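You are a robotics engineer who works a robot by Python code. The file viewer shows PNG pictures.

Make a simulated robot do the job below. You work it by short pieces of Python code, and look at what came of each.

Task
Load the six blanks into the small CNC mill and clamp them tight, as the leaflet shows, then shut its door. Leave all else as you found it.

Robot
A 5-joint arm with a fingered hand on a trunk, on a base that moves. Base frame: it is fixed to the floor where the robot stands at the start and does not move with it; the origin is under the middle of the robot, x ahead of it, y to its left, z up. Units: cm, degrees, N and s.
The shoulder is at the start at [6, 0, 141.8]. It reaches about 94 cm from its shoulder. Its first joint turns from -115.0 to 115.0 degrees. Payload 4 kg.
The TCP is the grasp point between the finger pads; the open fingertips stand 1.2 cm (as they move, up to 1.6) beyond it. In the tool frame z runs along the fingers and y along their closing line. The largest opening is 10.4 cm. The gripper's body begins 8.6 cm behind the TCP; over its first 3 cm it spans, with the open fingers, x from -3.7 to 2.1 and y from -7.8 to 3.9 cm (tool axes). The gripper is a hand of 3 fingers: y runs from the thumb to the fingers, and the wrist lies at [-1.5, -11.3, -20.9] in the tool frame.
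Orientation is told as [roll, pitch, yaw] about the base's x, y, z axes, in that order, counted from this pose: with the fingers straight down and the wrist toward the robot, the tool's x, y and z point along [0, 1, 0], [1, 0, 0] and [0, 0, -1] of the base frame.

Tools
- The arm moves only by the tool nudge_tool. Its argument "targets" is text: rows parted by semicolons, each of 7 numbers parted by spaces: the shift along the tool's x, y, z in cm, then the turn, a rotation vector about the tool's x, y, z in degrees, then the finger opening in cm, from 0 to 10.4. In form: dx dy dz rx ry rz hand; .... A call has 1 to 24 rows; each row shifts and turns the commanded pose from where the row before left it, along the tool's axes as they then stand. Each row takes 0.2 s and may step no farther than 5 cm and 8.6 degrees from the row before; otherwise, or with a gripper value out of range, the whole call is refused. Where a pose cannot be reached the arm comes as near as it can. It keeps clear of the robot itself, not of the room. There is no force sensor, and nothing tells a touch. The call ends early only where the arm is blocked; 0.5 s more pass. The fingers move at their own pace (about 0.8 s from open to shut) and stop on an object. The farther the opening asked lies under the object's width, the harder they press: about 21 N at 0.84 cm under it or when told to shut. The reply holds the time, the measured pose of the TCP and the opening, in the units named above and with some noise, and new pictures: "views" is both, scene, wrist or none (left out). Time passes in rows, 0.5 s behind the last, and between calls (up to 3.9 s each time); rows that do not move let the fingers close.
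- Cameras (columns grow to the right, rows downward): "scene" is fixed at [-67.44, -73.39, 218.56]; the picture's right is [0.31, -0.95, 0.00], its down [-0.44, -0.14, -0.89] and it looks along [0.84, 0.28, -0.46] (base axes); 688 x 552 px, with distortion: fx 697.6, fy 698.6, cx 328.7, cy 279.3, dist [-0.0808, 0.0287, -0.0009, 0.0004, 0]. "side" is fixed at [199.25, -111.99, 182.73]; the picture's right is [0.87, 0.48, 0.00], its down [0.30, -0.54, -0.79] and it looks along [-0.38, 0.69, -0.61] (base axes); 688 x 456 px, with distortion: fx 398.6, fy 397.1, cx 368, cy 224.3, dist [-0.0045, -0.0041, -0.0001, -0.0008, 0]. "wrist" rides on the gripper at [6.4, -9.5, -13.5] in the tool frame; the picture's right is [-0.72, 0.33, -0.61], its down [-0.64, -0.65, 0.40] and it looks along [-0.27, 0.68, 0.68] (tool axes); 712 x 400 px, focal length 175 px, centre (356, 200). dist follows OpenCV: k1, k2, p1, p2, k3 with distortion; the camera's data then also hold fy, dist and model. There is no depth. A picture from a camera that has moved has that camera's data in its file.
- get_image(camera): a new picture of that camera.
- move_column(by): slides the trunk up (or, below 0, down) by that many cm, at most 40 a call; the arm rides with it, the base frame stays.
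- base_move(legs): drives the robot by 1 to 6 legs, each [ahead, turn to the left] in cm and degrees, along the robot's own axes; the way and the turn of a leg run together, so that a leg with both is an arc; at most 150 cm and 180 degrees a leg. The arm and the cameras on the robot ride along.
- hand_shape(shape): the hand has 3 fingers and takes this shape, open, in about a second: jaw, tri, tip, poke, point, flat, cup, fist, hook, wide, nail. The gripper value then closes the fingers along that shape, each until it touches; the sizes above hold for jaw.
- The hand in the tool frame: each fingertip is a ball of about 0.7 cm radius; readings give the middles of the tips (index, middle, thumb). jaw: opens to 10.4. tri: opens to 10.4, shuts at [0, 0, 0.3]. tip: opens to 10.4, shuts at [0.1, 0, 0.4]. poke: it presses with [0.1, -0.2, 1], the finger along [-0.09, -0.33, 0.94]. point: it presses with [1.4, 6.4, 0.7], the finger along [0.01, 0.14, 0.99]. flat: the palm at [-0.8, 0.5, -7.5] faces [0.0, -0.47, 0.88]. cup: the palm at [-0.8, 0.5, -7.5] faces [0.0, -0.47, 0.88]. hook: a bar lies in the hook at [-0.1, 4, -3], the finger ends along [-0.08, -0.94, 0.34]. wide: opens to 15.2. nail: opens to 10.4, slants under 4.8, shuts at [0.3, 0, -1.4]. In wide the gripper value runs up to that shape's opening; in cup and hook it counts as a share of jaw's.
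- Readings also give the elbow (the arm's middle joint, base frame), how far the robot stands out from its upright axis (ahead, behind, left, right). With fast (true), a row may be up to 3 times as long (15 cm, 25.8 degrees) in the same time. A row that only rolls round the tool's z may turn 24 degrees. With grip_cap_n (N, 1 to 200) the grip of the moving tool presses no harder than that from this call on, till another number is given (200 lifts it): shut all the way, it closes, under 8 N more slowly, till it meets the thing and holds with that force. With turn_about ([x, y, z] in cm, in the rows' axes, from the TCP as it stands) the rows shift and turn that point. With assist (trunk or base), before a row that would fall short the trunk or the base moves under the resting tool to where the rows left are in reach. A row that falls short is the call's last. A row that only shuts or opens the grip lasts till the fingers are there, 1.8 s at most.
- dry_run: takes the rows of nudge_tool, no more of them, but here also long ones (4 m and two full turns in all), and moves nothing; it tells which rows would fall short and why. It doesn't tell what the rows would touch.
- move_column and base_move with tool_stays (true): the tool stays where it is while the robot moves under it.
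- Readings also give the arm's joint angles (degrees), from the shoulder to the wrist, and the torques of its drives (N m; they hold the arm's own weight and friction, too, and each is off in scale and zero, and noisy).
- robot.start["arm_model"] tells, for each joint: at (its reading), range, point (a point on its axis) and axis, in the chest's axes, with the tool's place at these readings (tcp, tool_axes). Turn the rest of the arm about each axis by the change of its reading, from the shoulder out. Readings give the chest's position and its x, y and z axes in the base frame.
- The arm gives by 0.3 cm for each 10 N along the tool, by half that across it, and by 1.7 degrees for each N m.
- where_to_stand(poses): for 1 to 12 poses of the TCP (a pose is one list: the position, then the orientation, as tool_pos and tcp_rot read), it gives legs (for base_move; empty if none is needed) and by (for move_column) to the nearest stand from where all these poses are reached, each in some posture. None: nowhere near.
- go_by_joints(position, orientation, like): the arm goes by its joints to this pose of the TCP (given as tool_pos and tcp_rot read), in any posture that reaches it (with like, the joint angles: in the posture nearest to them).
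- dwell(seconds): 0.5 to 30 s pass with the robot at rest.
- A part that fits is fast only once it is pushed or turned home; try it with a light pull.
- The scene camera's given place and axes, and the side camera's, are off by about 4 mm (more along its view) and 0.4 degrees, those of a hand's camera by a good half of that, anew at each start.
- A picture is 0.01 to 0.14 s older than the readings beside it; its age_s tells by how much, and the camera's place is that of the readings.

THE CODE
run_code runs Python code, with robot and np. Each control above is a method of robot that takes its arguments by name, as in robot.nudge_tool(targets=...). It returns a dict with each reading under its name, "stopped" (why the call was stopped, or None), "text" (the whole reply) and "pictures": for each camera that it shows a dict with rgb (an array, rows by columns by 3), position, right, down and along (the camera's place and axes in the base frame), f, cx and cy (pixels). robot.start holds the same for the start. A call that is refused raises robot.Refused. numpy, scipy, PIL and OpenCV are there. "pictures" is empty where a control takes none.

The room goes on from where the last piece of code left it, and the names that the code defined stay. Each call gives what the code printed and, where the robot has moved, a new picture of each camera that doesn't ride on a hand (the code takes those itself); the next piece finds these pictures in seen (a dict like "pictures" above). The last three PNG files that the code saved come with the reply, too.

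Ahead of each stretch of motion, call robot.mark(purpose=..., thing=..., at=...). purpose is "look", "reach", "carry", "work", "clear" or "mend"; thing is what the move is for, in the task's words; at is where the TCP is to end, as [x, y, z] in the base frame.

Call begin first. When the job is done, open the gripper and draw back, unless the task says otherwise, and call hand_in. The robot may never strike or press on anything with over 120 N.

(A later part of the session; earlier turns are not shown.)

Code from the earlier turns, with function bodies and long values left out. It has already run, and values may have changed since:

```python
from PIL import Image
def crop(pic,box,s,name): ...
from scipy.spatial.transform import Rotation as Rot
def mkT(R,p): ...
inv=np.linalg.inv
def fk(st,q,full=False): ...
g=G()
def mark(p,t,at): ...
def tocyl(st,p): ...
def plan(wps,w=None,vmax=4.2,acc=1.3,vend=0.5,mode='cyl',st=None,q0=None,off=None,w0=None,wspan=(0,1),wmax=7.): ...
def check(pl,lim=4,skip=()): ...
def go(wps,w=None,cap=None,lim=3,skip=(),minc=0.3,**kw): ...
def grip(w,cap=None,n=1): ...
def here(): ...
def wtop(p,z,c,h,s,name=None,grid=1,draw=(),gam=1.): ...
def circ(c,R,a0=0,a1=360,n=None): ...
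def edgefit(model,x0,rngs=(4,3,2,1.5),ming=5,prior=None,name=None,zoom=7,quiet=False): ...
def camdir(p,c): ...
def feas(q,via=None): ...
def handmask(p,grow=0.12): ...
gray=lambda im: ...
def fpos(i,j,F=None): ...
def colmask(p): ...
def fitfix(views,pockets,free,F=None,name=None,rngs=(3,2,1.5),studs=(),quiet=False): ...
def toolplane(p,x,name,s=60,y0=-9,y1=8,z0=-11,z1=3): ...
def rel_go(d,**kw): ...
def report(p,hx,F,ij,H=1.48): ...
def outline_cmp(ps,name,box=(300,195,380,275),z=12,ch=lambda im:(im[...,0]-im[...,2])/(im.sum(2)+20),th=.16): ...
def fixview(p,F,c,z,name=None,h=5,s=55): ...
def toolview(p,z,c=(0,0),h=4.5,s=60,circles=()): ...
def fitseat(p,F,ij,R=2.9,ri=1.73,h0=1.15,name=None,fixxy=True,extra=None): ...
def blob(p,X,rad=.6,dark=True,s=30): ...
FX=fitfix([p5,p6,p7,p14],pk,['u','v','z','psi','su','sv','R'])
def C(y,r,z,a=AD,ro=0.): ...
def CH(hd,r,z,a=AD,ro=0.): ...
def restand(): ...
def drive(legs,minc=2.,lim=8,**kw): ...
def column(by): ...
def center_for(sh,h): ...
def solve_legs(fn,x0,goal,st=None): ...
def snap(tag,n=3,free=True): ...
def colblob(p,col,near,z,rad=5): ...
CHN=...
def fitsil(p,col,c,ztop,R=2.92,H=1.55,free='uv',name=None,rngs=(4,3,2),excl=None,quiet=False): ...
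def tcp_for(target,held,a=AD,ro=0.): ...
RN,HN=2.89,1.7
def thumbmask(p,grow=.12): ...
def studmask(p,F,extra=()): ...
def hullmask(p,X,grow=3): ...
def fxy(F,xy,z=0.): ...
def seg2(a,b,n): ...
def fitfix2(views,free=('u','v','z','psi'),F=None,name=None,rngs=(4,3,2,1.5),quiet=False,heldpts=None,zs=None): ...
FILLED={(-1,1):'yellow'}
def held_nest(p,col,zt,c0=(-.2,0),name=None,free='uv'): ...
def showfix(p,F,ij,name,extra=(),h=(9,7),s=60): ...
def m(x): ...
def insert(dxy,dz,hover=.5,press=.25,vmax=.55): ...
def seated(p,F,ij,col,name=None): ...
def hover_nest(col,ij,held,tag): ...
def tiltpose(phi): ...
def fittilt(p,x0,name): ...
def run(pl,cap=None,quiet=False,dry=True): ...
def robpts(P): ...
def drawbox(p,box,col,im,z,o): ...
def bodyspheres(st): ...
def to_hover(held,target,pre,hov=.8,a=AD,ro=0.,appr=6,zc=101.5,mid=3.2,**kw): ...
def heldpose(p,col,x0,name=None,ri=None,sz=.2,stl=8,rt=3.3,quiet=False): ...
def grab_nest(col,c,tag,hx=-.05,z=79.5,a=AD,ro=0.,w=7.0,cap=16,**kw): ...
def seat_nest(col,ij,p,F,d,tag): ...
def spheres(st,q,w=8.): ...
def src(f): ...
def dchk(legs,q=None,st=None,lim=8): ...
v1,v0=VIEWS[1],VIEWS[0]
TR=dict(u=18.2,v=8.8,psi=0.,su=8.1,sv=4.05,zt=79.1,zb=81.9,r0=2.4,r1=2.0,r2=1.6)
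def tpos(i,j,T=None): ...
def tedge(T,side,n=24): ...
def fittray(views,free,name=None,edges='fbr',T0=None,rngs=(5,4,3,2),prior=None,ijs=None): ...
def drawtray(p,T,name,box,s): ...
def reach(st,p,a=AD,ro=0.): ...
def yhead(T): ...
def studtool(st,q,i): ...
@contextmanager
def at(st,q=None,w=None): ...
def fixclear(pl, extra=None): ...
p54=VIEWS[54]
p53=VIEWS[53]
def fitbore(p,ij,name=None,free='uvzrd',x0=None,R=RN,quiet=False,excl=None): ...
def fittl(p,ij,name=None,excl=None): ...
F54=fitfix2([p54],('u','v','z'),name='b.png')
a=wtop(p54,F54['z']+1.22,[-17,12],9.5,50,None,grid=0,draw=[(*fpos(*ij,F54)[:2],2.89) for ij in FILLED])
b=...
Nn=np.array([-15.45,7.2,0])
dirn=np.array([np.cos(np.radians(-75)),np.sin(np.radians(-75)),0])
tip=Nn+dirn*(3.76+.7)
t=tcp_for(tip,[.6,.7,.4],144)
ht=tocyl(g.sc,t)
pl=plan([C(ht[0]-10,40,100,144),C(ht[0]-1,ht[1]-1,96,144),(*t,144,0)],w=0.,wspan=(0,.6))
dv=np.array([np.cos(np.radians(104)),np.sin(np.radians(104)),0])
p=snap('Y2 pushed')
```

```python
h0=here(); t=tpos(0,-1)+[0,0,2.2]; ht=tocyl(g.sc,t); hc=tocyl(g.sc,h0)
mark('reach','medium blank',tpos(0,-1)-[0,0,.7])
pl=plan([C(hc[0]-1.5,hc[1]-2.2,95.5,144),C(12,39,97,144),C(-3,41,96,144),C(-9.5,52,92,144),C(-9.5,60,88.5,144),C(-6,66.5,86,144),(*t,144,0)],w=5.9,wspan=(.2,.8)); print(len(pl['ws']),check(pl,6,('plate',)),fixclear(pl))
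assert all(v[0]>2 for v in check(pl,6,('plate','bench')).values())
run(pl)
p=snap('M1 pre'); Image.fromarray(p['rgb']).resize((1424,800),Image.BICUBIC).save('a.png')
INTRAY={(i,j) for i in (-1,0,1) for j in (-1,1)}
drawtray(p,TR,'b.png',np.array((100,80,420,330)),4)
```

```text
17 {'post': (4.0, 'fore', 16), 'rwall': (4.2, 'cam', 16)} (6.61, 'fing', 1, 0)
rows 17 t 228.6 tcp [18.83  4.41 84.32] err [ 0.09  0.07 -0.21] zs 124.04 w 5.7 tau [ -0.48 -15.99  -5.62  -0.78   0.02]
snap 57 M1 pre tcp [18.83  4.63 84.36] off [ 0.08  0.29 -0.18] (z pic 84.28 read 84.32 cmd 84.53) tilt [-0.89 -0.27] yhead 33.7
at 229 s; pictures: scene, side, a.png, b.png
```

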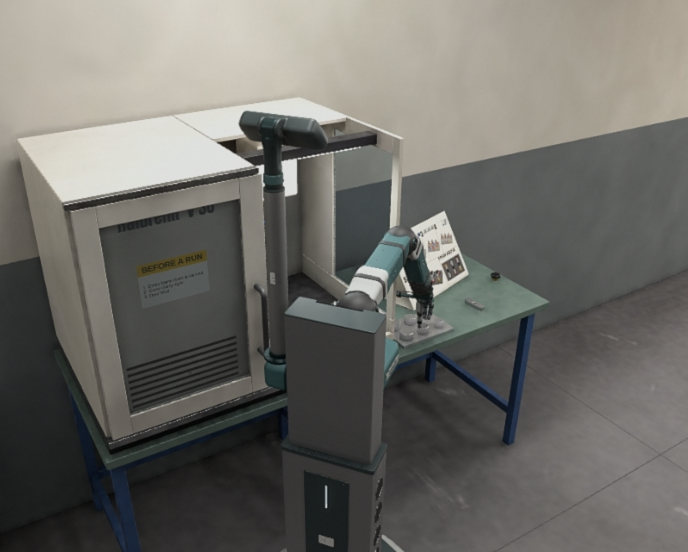

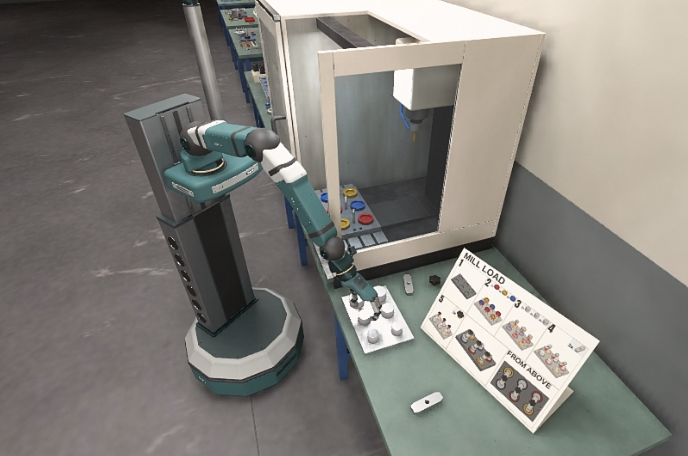

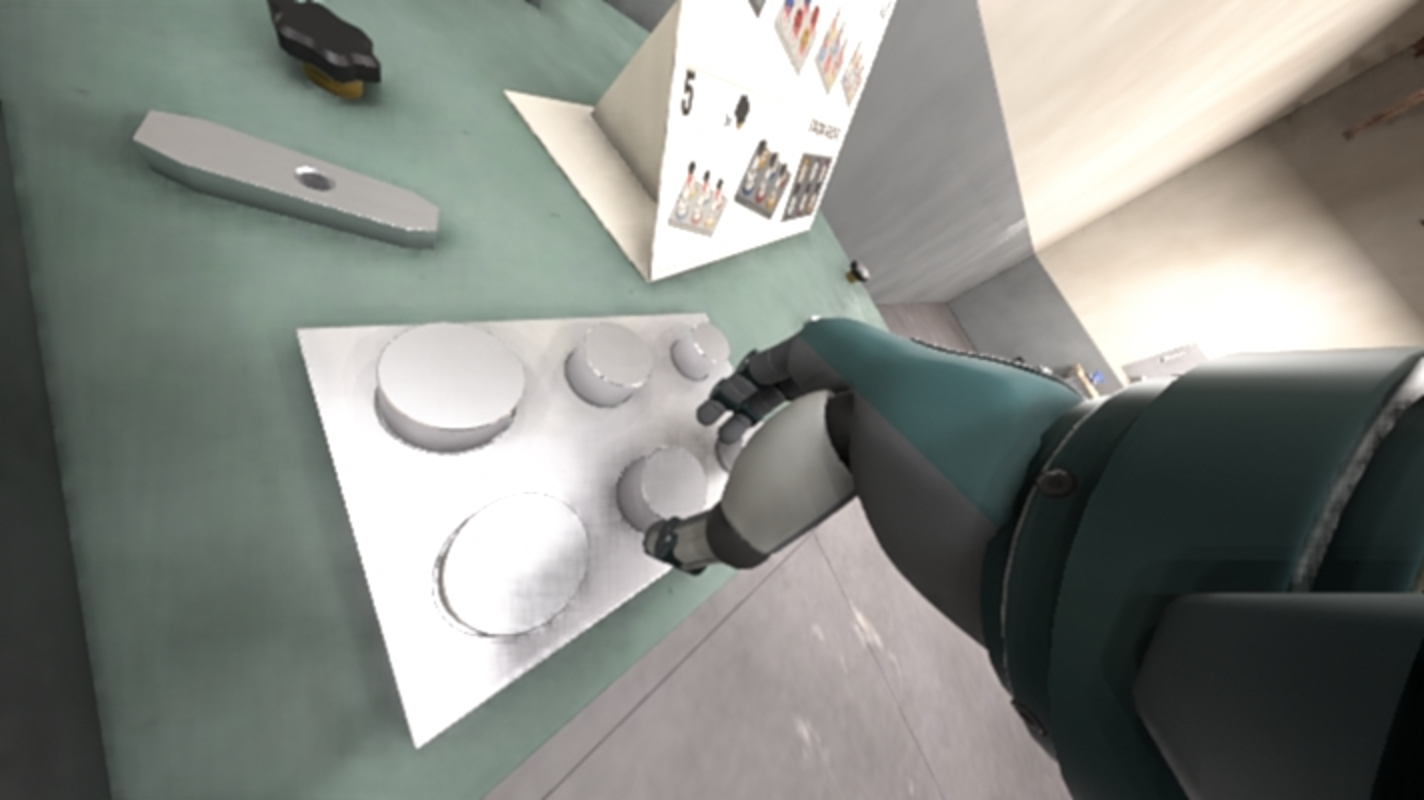

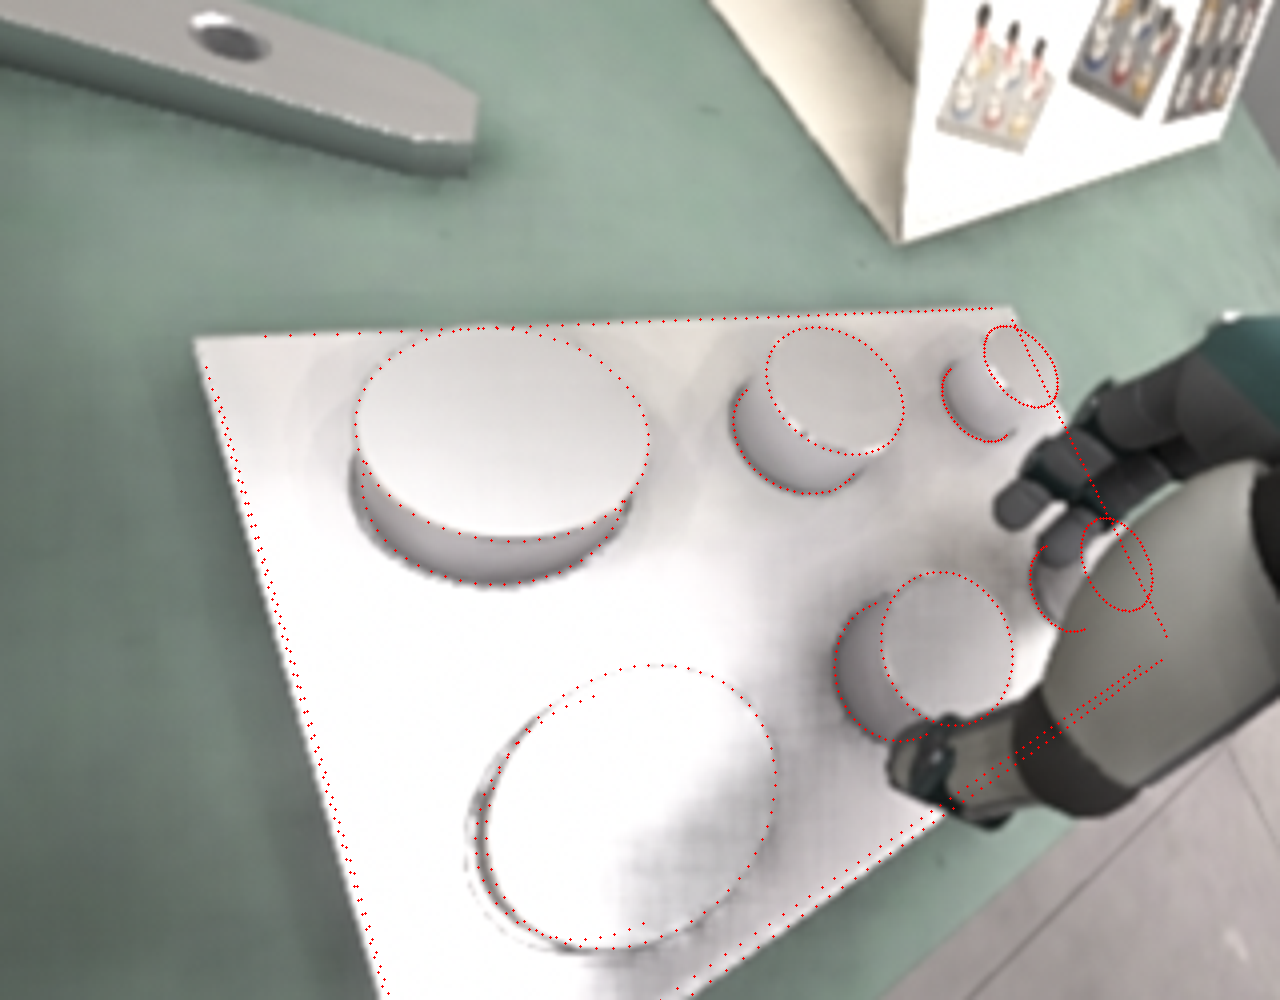

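```python
BR={-1:2.46,0:2.07,1:1.68}
def fitblank(p,ij,name=None,free='uv',R=None,z=None,quiet=False):
    c=tpos(*ij); a=camdir(p,c); x0=np.array([c[0],c[1],z or c[2],R or BR[ij[0]]]); idx=[i for i,k in enumerate('uvzR') if k in free]; p['mask']=thumbmask(p)
    def m(y):
        x=x0.copy(); x[idx]=y
        return [(p,circ(x[:3],x[3],0,354,60),dict(ming=3))]
    x0[idx]=edgefit(m,x0[idx],rngs=(3,2,1.5),name=name,zoom=9,quiet=quiet); p.pop('mask'); return x0
xb=fitblank(p,(0,-1),'a.png','uvR'); 
for ij in [(-1,-1),(-1,1),(0,1),(1,1)]: print(ij,tpos(*ij),fitblank(p,ij,free='uvR',quiet=True),fitblank(v1,ij,free='uvR',quiet=True))
xb=fitblank(p,(0,-1))
def grab_blank(c,R,w0=None,cap=16,a=144,dz=.7):
    t=tcp_for([c[0],c[1],c[2]],[-.1,-.05,-dz],a)
    go([(t[0],t[1],c[2]+1.3,a,0),(*t,a,0)],mode='lin',skip=('bench',),vmax=1.2,vend=.4)
    grip(2*R-2.2,cap); g.hold=g.w
grab_blank(xb,2.07)
pg=snap('M1 gripped',free=False); print(g.tips.tolist()); xg=fitblank(pg,(0,-1),'b.png'); print('held',(inv(pg['T'])@[*xg[:3],1])[:3])
```

```text
fit [18.86  4.43  2.1 ] sd [0.01 0.02 0.01] n [43] med 0.22
(-1, -1) [11.01  4.38 82.15] [11.    4.33 82.15  2.45] [11.01  4.35 82.15  2.47]
(-1, 1) [10.94 12.33 82.15] [10.96 12.38 82.15  2.46] [10.92 12.34 82.15  2.48]
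(0, 1) [18.74 12.4  82.15] [18.76 12.46 82.15  2.13] [18.7  12.36 82.15  2.03]
(1, 1) [26.54 12.47 82.15] [26.59 12.5  82.15  1.74] [26.51 12.38 82.15  1.65]
fit [18.86  4.46] sd [0.02 0.02] n [44] med 0.27
rows 3 t 229.7 tcp [18.82  4.42 81.4 ] err [ 0.06  0.15 -0.23] zs 124.04 w 5.7 tau [ -0.09 -15.41  -5.84  -0.68  -0.03]
grip w 3.61 tips [[0.56, 2.4, 0.43], [-1.05, 2.54, 0.4], [0.06, -2.45, 0.31]] tcp [18.82  4.41 81.39] err [ 0.06  0.13 -0.24] tau [ -0.41 -15.73  -6.08  -0.79   0.02] None
snap 58 M1 gripped tcp [18.75  4.51 81.32] off [-0.01  0.24 -0.31] (z pic 81.28 read 81.39 cmd 81.63) tilt [-0.91 -0.34] yhead 33.6
[[0.56, 2.4, 0.43], [-1.05, 2.54, 0.4], [0.06, -2.45, 0.31]]
fit [18.87  4.4 ] sd [0.02 0.02] n [30] med 0.21
held [-0.16  0.03 -0.83]
at 231 s; pictures: scene, side, a.png, b.png
```

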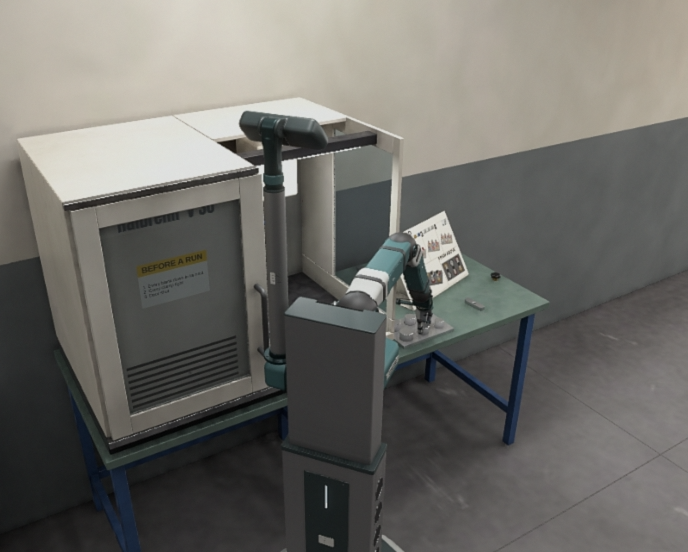

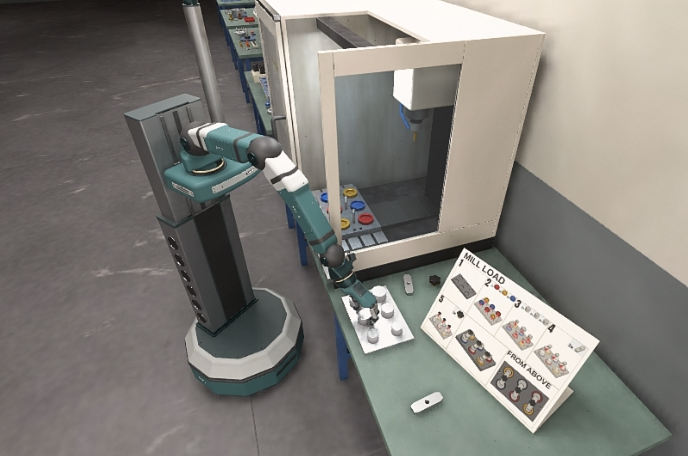

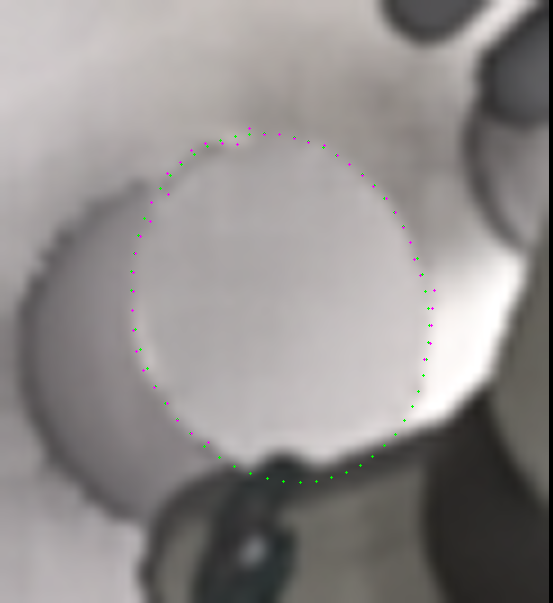

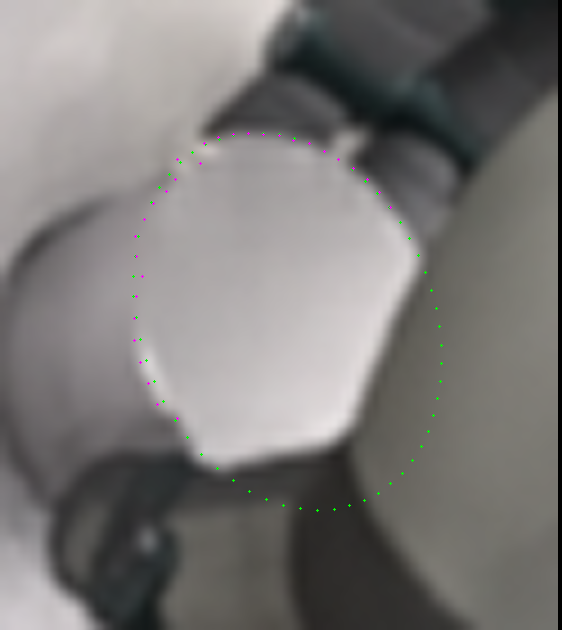

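```python
LB=3.7
PLACED={}
def heldclear(pl,held,R,L=LB,skipfirst=0):
    best=(99,)
    for k,q in enumerate(pl['qs']):
        if k<skipfirst: continue
        T=fk(pl['st'],q); b=(T@[held[0],held[1],held[2]+L,1])[:3]+g.off
        obs=[('stud%d'%i,fpos(i,0)+[0,0,6.3],.4) for i in(-1,0,1)]+[('tray%s'%(ij,),tpos(*ij),BR[ij[0]]) for ij in INTRAY]+[('blank%s'%(ij,),fpos(*ij)+[0,0,4.2],r) for ij,r in PLACED.items()]
        for nm,c,r in obs:
            d=np.hypot(*(b[:2]-c[:2]))-r-R; dz=b[2]-c[2]; dd=np.hypot(max(d,0),max(dz,0)) if (d>0 or dz>0) else max(d,dz)
            if dd<best[0]: best=(round(float(dd),2),nm,k)
    return best
held=np.array([-.14,.03,-.8]); INTRAY.discard((0,-1))
def hoverplan(held,ij,pre,hov=.6,a=144,ro=0.,zc=103.3,appr=6,**kw):
    t=tcp_for(fpos(*ij)+[0,.1,1.28+hov+LB],held,a,ro); ht=tocyl(g.sc,t)
    return plan(list(pre)+[C(ht[0],ht[1]-appr,zc,a,ro),C(ht[0],ht[1]-.4,zc-1.1,a,ro),(t[0],t[1],t[2]+2,a,ro),(*t,a,ro)],**kw)
h0=here()
pl=hoverplan(held,(1,1),[(*(h0+[0,0,2]),144,0),(*(h0+[.1,-.2,5.5]),144,0),C(-6,66,89,144),C(-9.5,59,92,144),C(-9.5,50,96,144),C(-3,40,100,144),C(12,38.8,103,144),C(24,42,103.5,144)],acc=1.0)
print(len(pl['ws']),check(pl,6,('plate','bench')),fixclear(pl),heldclear(pl,held,2.07))
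assert all(v[0]>2 for v in check(pl,6,('plate','bench')).values()) and fixclear(pl)[0]>.3 and heldclear(pl,held,2.07)[0]>.6
mark('carry','medium blank',fpos(1,1)+[0,0,3.3])
run(pl)
p=snap('M1 hover'); print(g.tips.tolist()); crop(p,(270,160,400,310),8,'a.png')
```

```text
24 {'rwall': (4.3, 'cam', 1), 'post': (4.0, 'fore', 0)} (1.57, 'thumb', 1, 23) (1.36, 'stud1', 20)
rows 24 t 236.0 tcp [-15.53  16.65  97.2 ] err [ 0.03  0.09 -0.29] zs 124.04 w 3.38 tau [ -0.55 -12.52  -5.38  -0.93   0.03]
snap 59 M1 hover tcp [-15.6   16.77  97.33] off [-0.04  0.21 -0.16] (z pic 97.32 read 97.20 cmd 97.49) tilt [-0.37 -0.6 ] yhead 65.6
[[0.72, 2.44, 0.36], [-1.24, 2.46, 0.35], [0.06, -2.45, 0.31]]
at 236 s; pictures: scene, side, a.png
```

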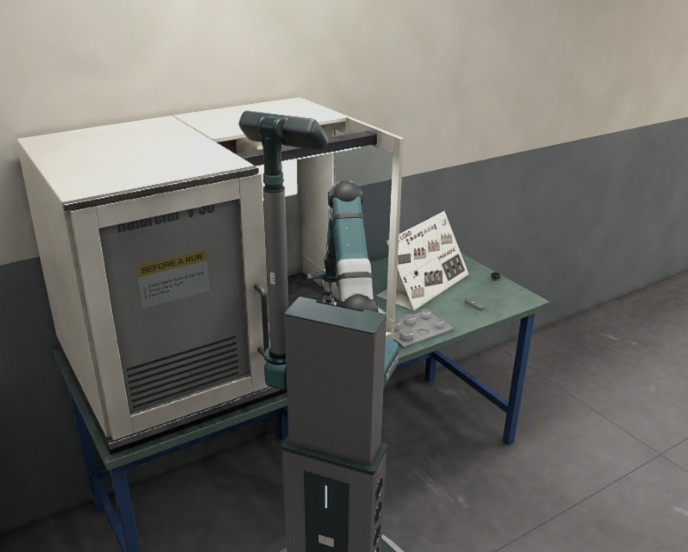

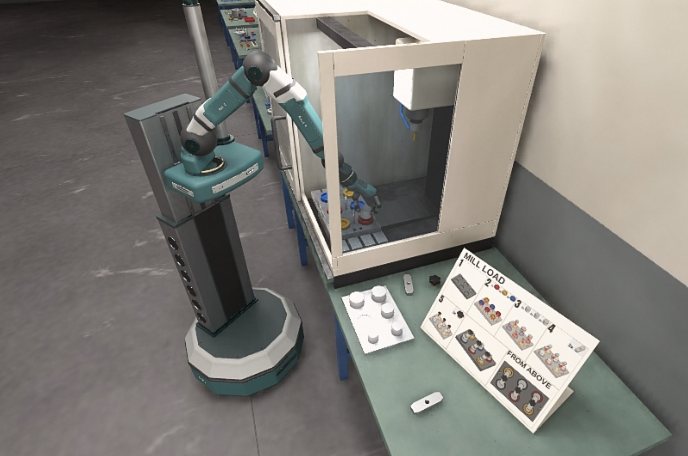

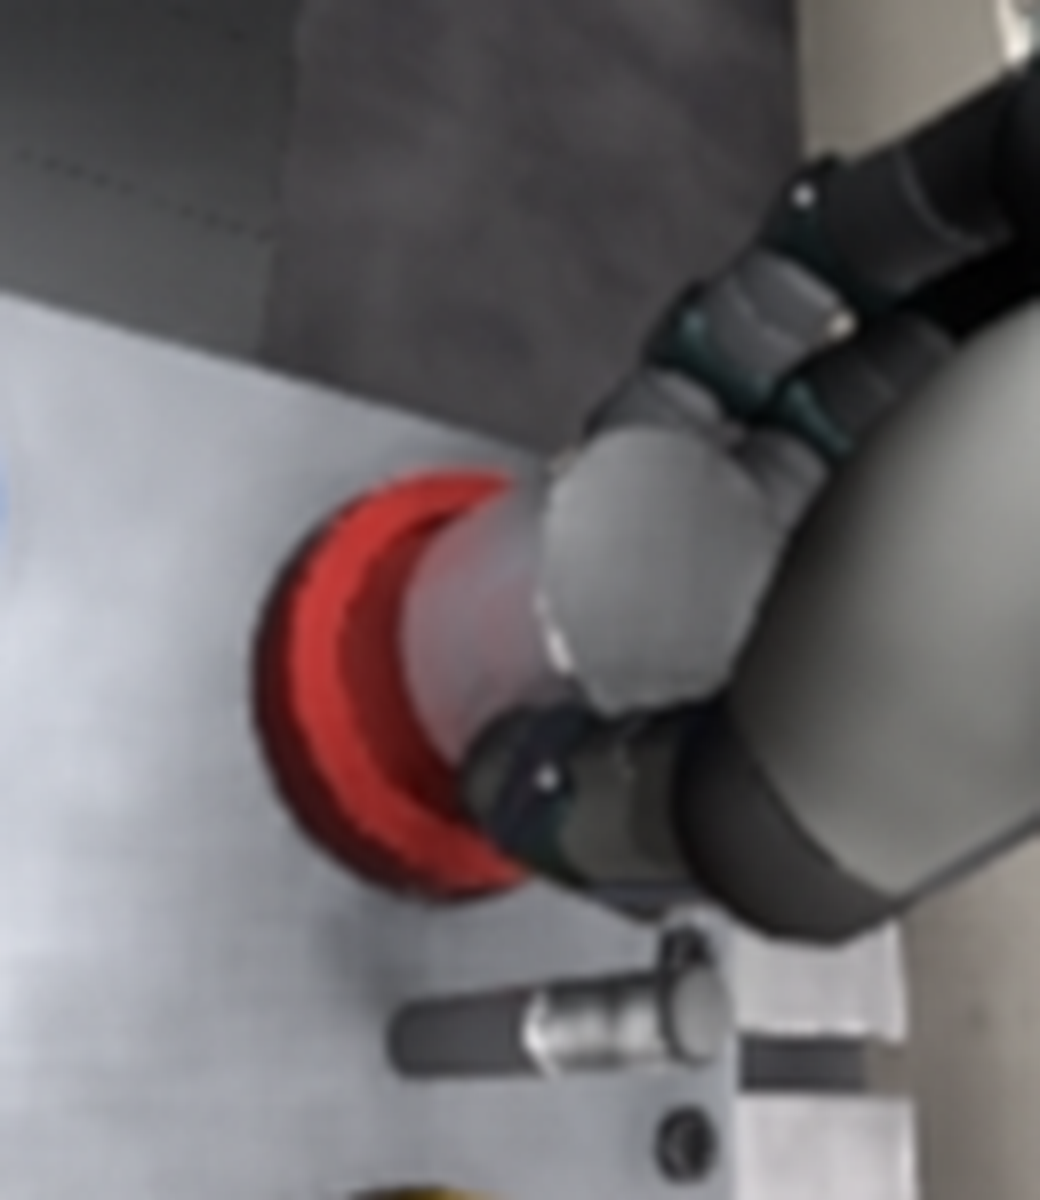

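```python
RI={'yellow':1.76,'red':2.15,'blue':2.54}
def tfm(T,X): return X@T[:3,:3].T+T[:3,3]
def fit_heldblank(p,R,h0,L=None,name=None,tilt0=(0,0),st=1.0,sz=.06):
    # top centre in tool frame, axis tilt (deg, in the tool frame, about x and y), length
    p['mask']=thumbmask(p); ex=studmask(p,FX)
    def parts(x):
        Tm=p['T']@mkT(Rot.from_rotvec([x[3],x[4],0],degrees=True).as_matrix(),x[:3]); return Tm
    def m(x):
        Tm=parts(x)
        return [(p,tfm(Tm,circ([0,0,0.03],R-.02,15,190,44)),dict(ming=3,excl=ex,rng=2.5)),(p,tfm(Tm,circ([0,0,0.03],R-.02,-110,15,30)),dict(ming=3,excl=ex,rng=2)),
                (p,tfm(Tm,circ([0,0,x[5]],R,-125,18,40)),dict(ming=3,excl=ex))]
    pr=lambda x:np.array([(x[2]-h0[2])/sz,(x[3]-tilt0[0])/st,(x[4]-tilt0[1])/st,(x[5]-(L or 3.5))/(.03 if L else 1.)])*.4
    x=edgefit(m,[*h0,*tilt0,L or 3.5],rngs=(5,4,3,2,1.5),prior=pr,name=name,zoom=10); p.pop('mask')
    Tm=parts(x); return x,Tm[:3,3],(Tm@[0,0,x[5],1])[:3]
def blankmask(p,top,bot,R,grow=2): return hullmask(p,np.vstack([circ(top,R,0,350,36),circ(bot,R,0,350,36)]),grow)
def fit_nesttop(p,ij,z=None,excl=None,name=None,sz=.05):
    col=FILLED[ij]; c=fpos(*ij)+[0,.1,1.3]; a=camdir(p,c); p['mask']=thumbmask(p); ex=studmask(p,FX)|excl
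    def m(x): return [(p,circ(x[:3],RN-.03,a-70,a+70,36),dict(ming=5,excl=ex)),(p,circ(x[:3],RN,a+85,a+275,40),dict(chan=CHN[col],sign=-1,ming=3,excl=ex)),(p,circ(x[:3],x[3],a-80,a+80,36),dict(ming=3,excl=ex,rng=3))]
    x=edgefit(m,[c[0],c[1],z or c[2],RI[col]+.06],rngs=(5,4,3,2,1.5),prior=lambda x:np.array([(x[2]-(z or c[2]))/(sz if z else 1)])*.4,name=name,zoom=10); p.pop('mask'); return x
Rg=pg['T'][:3,:3]; up=Rg.T@[0,0,-1.]; tilt0=np.degrees([-up[1],up[0]]); print('tilt0',tilt0)
xh,top,bot=fit_heldblank(p,2.07,[-.16,.03,-.78],None,'a.png',tilt0,st=.7); print(top,bot)
bm=blankmask(p,top,bot,2.07); print(type(bm),getattr(bm,'dtype',None),type(studmask(p,FX)))
xn=fit_nesttop(p,(1,1),None,bm,'b.png')
F=fitfix2([p],('u','v','z'),name='c.png'); print(fpos(1,1,F))
```

```text
tilt0 [-0.94 -0.22]
fit [-0.21 -0.02 -0.81 -3.07  0.23  3.36] sd [0.03 0.06 0.08 0.74 0.49 0.09] n [23, 19, 27] med 0.13
[-15.41  16.67  98.14] [-15.37  16.8   94.78]
<class 'numpy.ndarray'> bool <class 'numpy.ndarray'>
fit [-15.71  16.66  93.94   2.2 ] sd [0.05 0.04 0.14 0.02] n [36, 7, 31] med 0.23
fix {'u': -25.0, 'v': 11.88, 'z': 92.43}
[-15.38  16.67  92.43]
at 236 s; pictures: a.png, b.png, c.png
```

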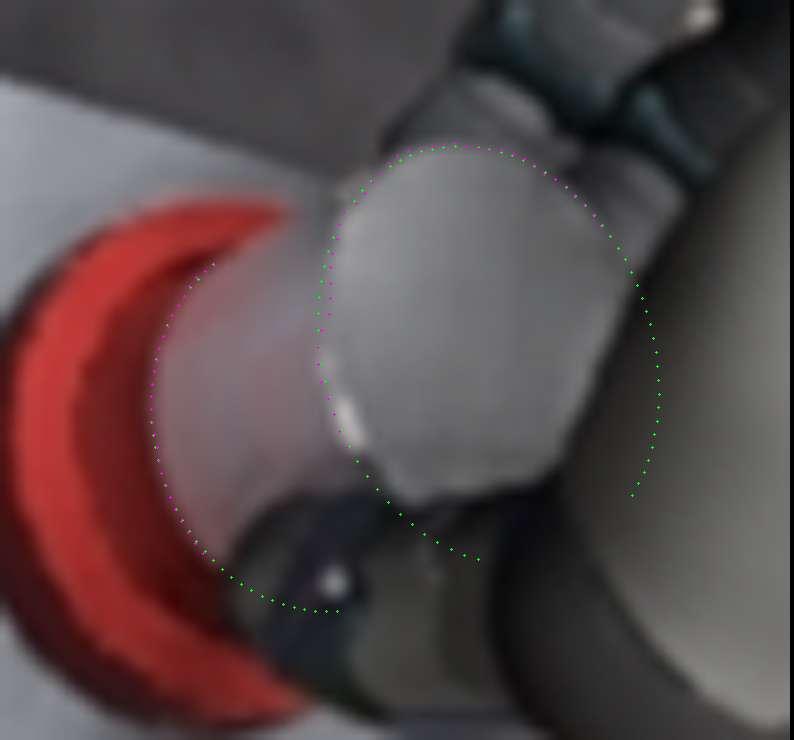

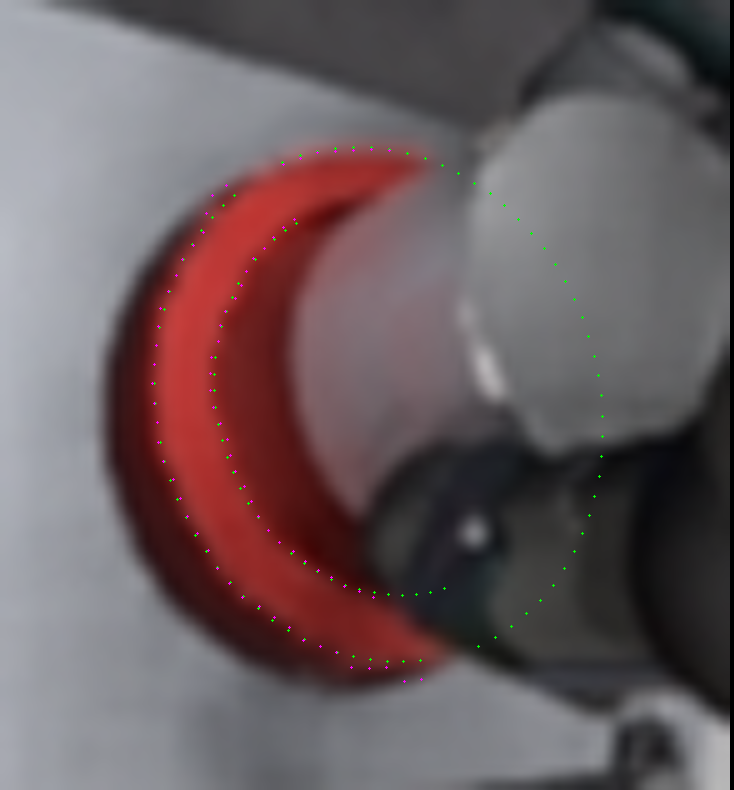

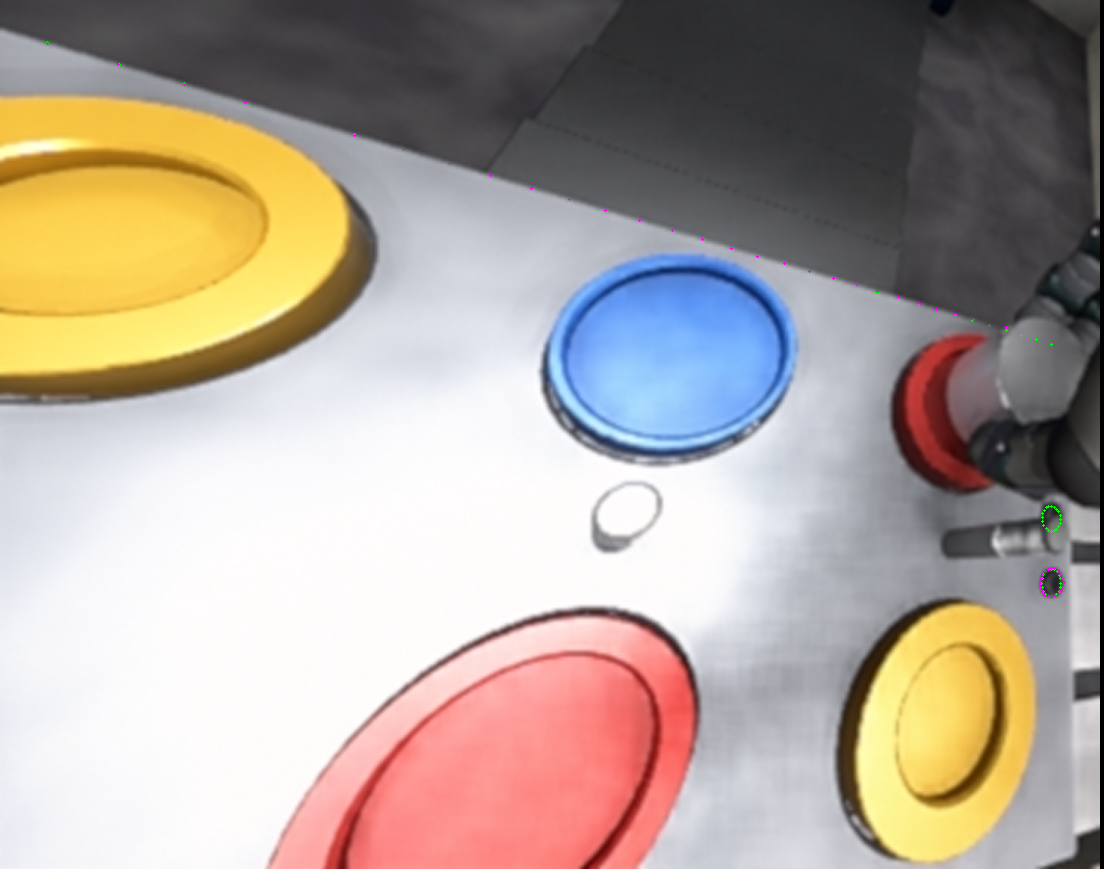

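```python
rel_go([-.23,-.08,-.8],vmax=.55,vend=.3)
p=snap('M1 low'); print(g.tips.tolist())
xh,top,bot=fit_heldblank(p,2.07,[-.2,0,-.8],3.4,'a.png',[-2,0],st=1); print(top,bot)
bm=blankmask(p,top,bot,2.07); F=fitfix2([p],('u','v','z'))
xn=fit_nesttop(p,(1,1),F['z']+1.28,bm,'b.png'); print('bot - nest',bot-xn[:3])
wtop(p,xn[2],xn[:2],4,120,'c.png',grid=0,draw=[(xn[0],xn[1],2.86),(xn[0],xn[1],2.2)])
```

```text
rows 2 t 236.8 tcp [-15.68  16.49  96.5 ] err [ 0.1   0.01 -0.19] zs 124.04 w 3.38 tau [ -0.48 -12.21  -5.03  -0.95   0.02]
snap 60 M1 low tcp [-15.81  16.63  96.51] off [-0.02  0.15 -0.17] (z pic 96.43 read 96.50 cmd 96.69) tilt [-0.46 -0.54] yhead 65.8
[[0.72, 2.44, 0.36], [-1.24, 2.46, 0.35], [0.06, -2.45, 0.31]]
fit [-0.23 -0.   -0.78 -3.33 -0.09  3.39] sd [0.02 0.04 0.05 0.53 0.35 0.03] n [23, 19, 27] med 0.09
[-15.6   16.54  97.29] [-15.54  16.68  93.91]
fix {'u': -24.93, 'v': 11.85, 'z': 92.37}
fit [-15.63  16.69  93.66   2.13] sd [0.02 0.02 0.05 0.  ] n [32, 7, 0] med 0.19
bot - nest [ 0.09 -0.01  0.25]
at 237 s; pictures: scene, side, a.png, b.png, c.png
```

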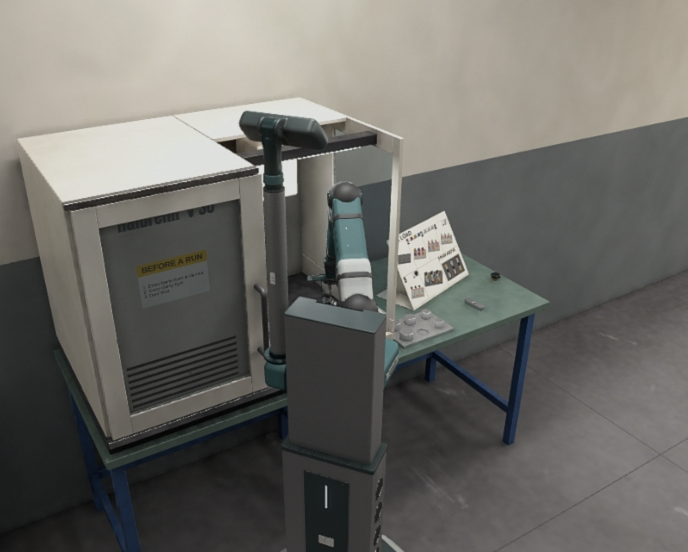

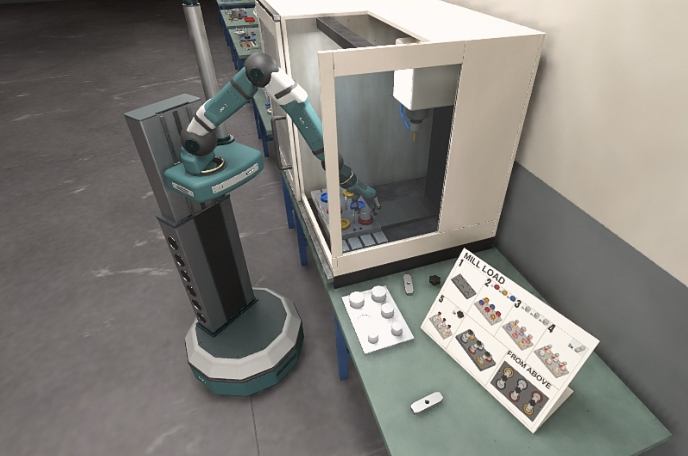

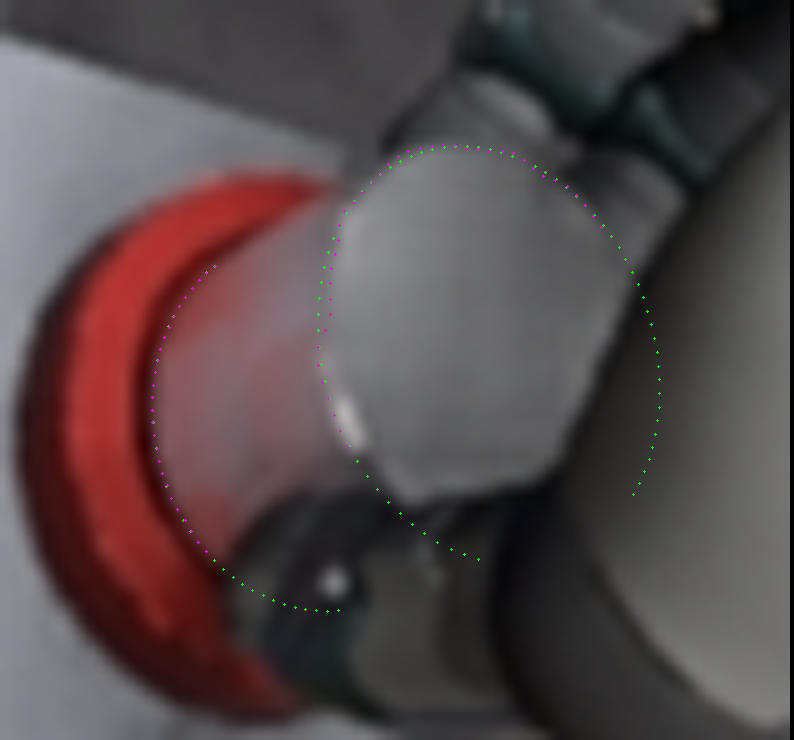

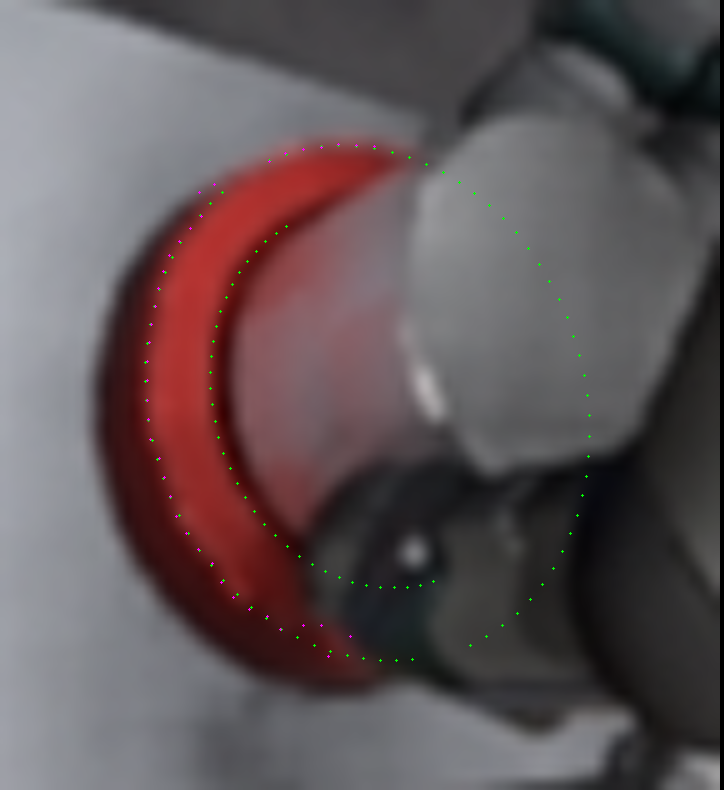

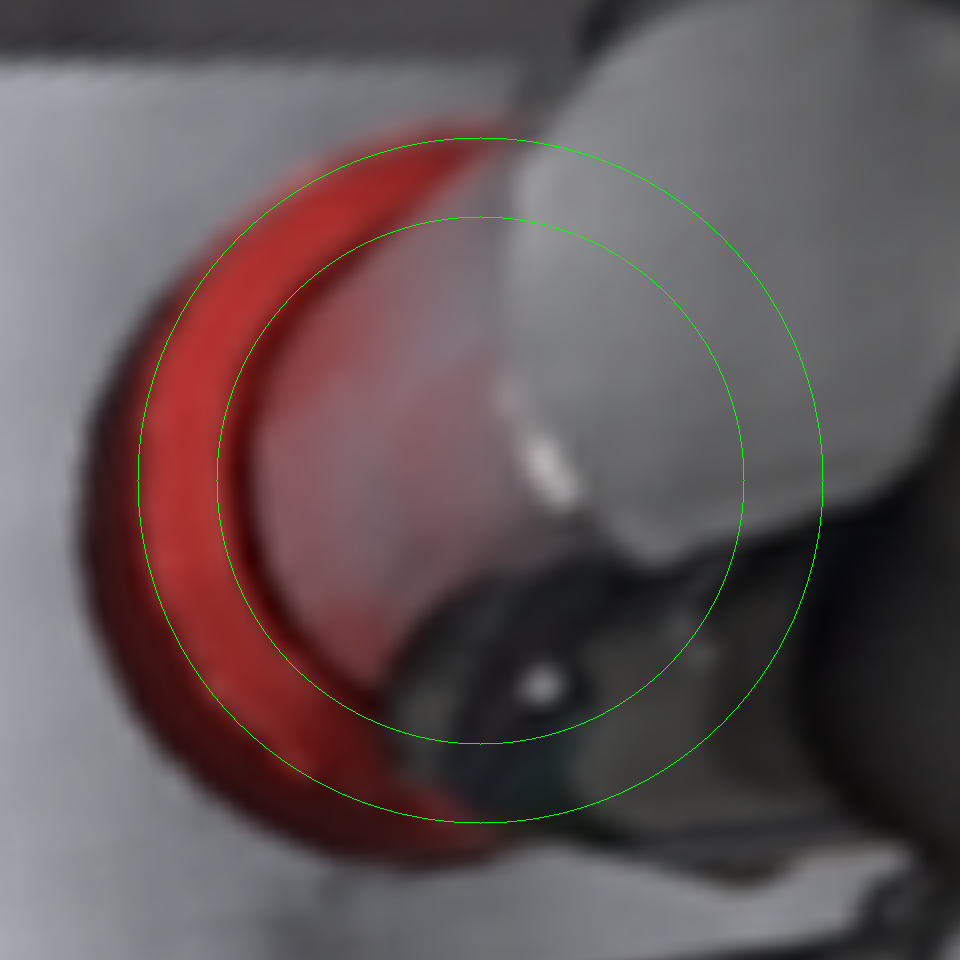

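```python
insert([-.08,0],.95,hover=.4,press=0,vmax=.4)
p=snap('M1 in',free=False); print(g.tips.tolist())
def topfit(p,R,c0,name=None,sz=1.,quiet=False):
    p['mask']=thumbmask(p); ex=studmask(p,FX)
    def m(x): return [(p,circ(x[:3],R-.02,0,356,80),dict(ming=3,excl=ex,rng=2.5))]
    x=edgefit(m,c0,rngs=(4,3,2,1.5),prior=lambda x:np.array([(x[2]-c0[2])/sz])*.4,name=name,zoom=10,quiet=quiet); p.pop('mask'); return x
tp=topfit(p,2.07,(p['T']@[*xh[:3],1])[:3],sz=.05); print('in hand',(inv(p['T'])@[*tp,1])[:3])
F=fitfix2([p],('u','v','z')); xn=fit_nesttop(p,(1,1),F['z']+1.28,blankmask(p,tp,tp-[0,0,2.7],2.07)); print('top - nest',tp-xn[:3])
i1=wtop(p,xn[2],xn[:2],4,90,None,grid=0,draw=[(xn[0],xn[1],2.86),(xn[0],xn[1],2.2)]); Image.fromarray(i1).save('a.png')
```

```text
rows 3 t 237.8 tcp [-15.83  16.72  95.42] err [ 0.04  0.24 -0.32] zs 124.04 w 3.39 tau [ -0.84 -11.53  -3.58  -0.3    0.  ]
snap 61 M1 in tcp [-15.86  16.71  95.44] off [ 0.01  0.23 -0.3 ] (z pic 95.45 read 95.42 cmd 95.74) tilt [-0.45 -0.55] yhead 65.7
[[0.48, 2.37, 0.38], [-1.24, 2.46, 0.35], [0.14, -2.55, 0.26]]
fit [-15.67  16.67  96.23] sd [0.03 0.03 0.05] n [40] med 0.19
in hand [-0.18  0.03 -0.79]
fix {'u': -25.02, 'v': 11.92, 'z': 92.37}
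fit [-15.61  16.69  93.65   2.21] sd [0.03 0.03 0.05 0.  ] n [24, 6, 0] med 0.17
top - nest [-0.06 -0.03  2.58]
at 238 s; pictures: scene, side, a.png
```

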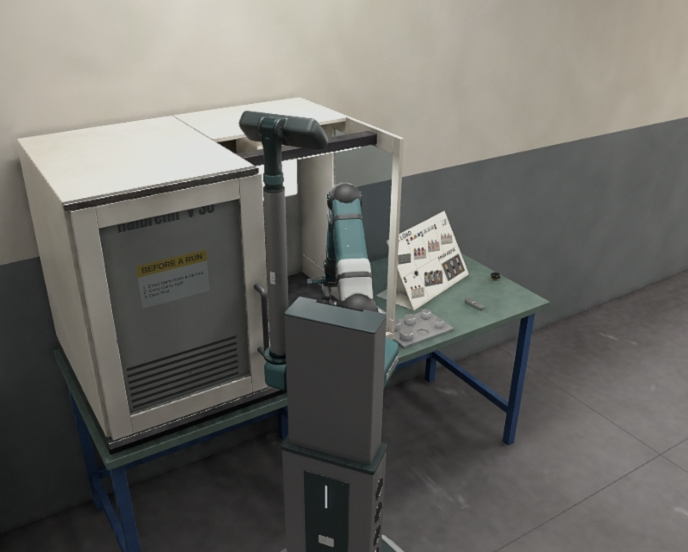

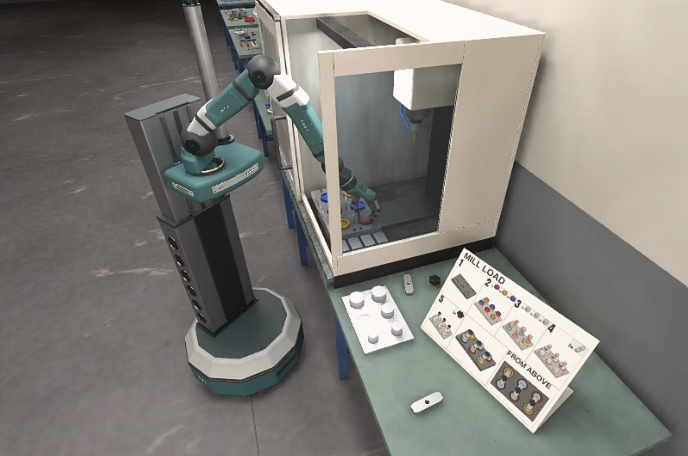

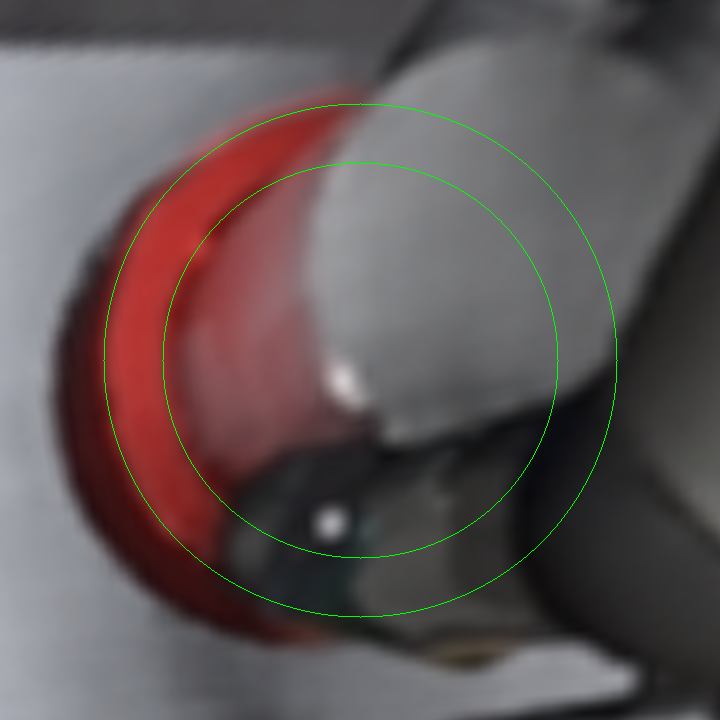

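```python
mark('clear','medium blank',here()+[0,-1,5])
g.hold=None; grip(5.1)
p=snap('M1 released',free=False); tp2=topfit(p,2.07,tp,'a.png',sz=.3); print('moved',tp2-tp); PLACED[(1,1)]=2.07
h0=here(); hc=tocyl(g.sc,h0); t=tpos(1,-1)+[0,0,2.2]; ht=tocyl(g.sc,t)
g.off=np.array([.05,.22,-.2])
pl=plan([(*(h0+[0,0,3]),144,0),C(hc[0]-.7,hc[1]-1.5,101,144),C(24,46,102.5,144),C(12,38.8,101,144),C(-3,40.5,98,144),C(-9.5,52,93,144),C(-9.5,62,89,144),C(ht[0]-1,ht[1]-3,86,144),(*t,144,0)],w=5.1)
print(len(pl['ws']),check(pl,6,('plate','bench')),fixclear(pl))
```

```text
grip w 4.97 tips [[0.58, 3.31, 0.37], [-1.08, 3.25, 0.36], [0.11, -3.4, 0.33]] tcp [-15.72  16.4   95.4 ] err [ 0.14 -0.08 -0.34] tau [ -0.49 -12.14  -4.95  -0.67   0.  ] None
snap 62 M1 released tcp [-15.88  16.58  95.4 ] off [-0.02  0.11 -0.34] (z pic 95.40 read 95.40 cmd 95.74) tilt [-0.47 -0.57] yhead 65.7
fit [-15.83  16.43  96.43] sd [0.06 0.06 0.1 ] n [46] med 0.22
moved [-0.16 -0.24  0.2 ]
22 {'post': (4.1, 'fing', 7), 'rwall': (4.9, 'cam', 15)} (1.12, 'thumb', 1, 0)
at 239 s; pictures: scene, side, a.png
```

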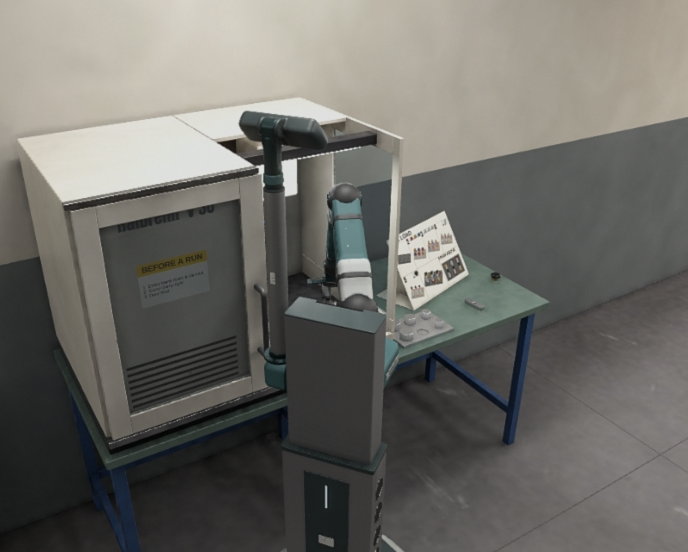

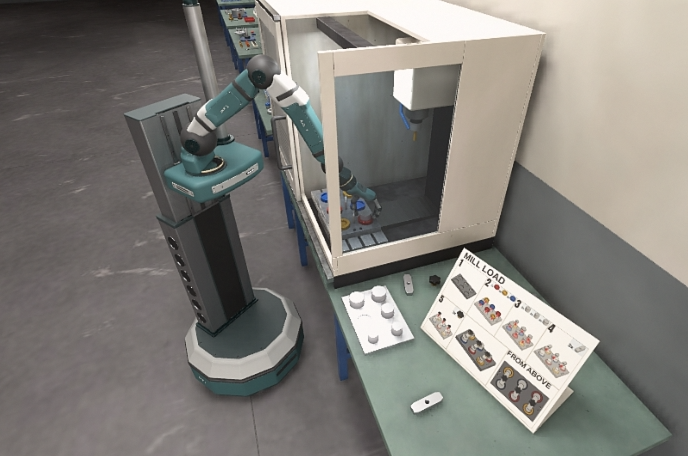

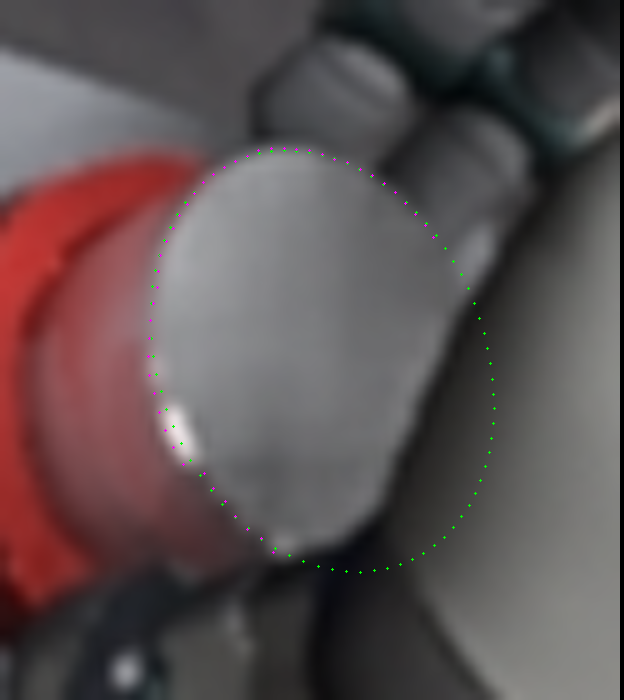

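```python
mark('reach','small blank',tpos(1,-1)-[0,0,.7])
run(pl)
p=snap('S1 pre'); xb=fitblank(p,(1,-1),'a.png','uvR'); xb=fitblank(p,(1,-1)); print(tpos(1,-1)); crop(p,(150,100,420,330),4,'b.png')
```

```text
rows 22 t 243.6 tcp [26.63  4.52 84.28] err [ 0.08  0.23 -0.27] zs 124.04 w 5.1 tau [ -0.7  -16.62  -7.23  -0.73   0.05]
snap 63 S1 pre tcp [26.63  4.46 84.32] off [ 0.07  0.17 -0.23] (z pic 84.20 read 84.28 cmd 84.55) tilt [-1.13 -0.33] yhead 30.1
fit [26.81  4.15  1.89] sd [0.02 0.03 0.02] n [42] med 0.38
fit [26.79  4.39] sd [0.02 0.01] n [51] med 0.45
[26.61  4.51 82.15]
at 244 s; pictures: scene, side, a.png, b.png
```

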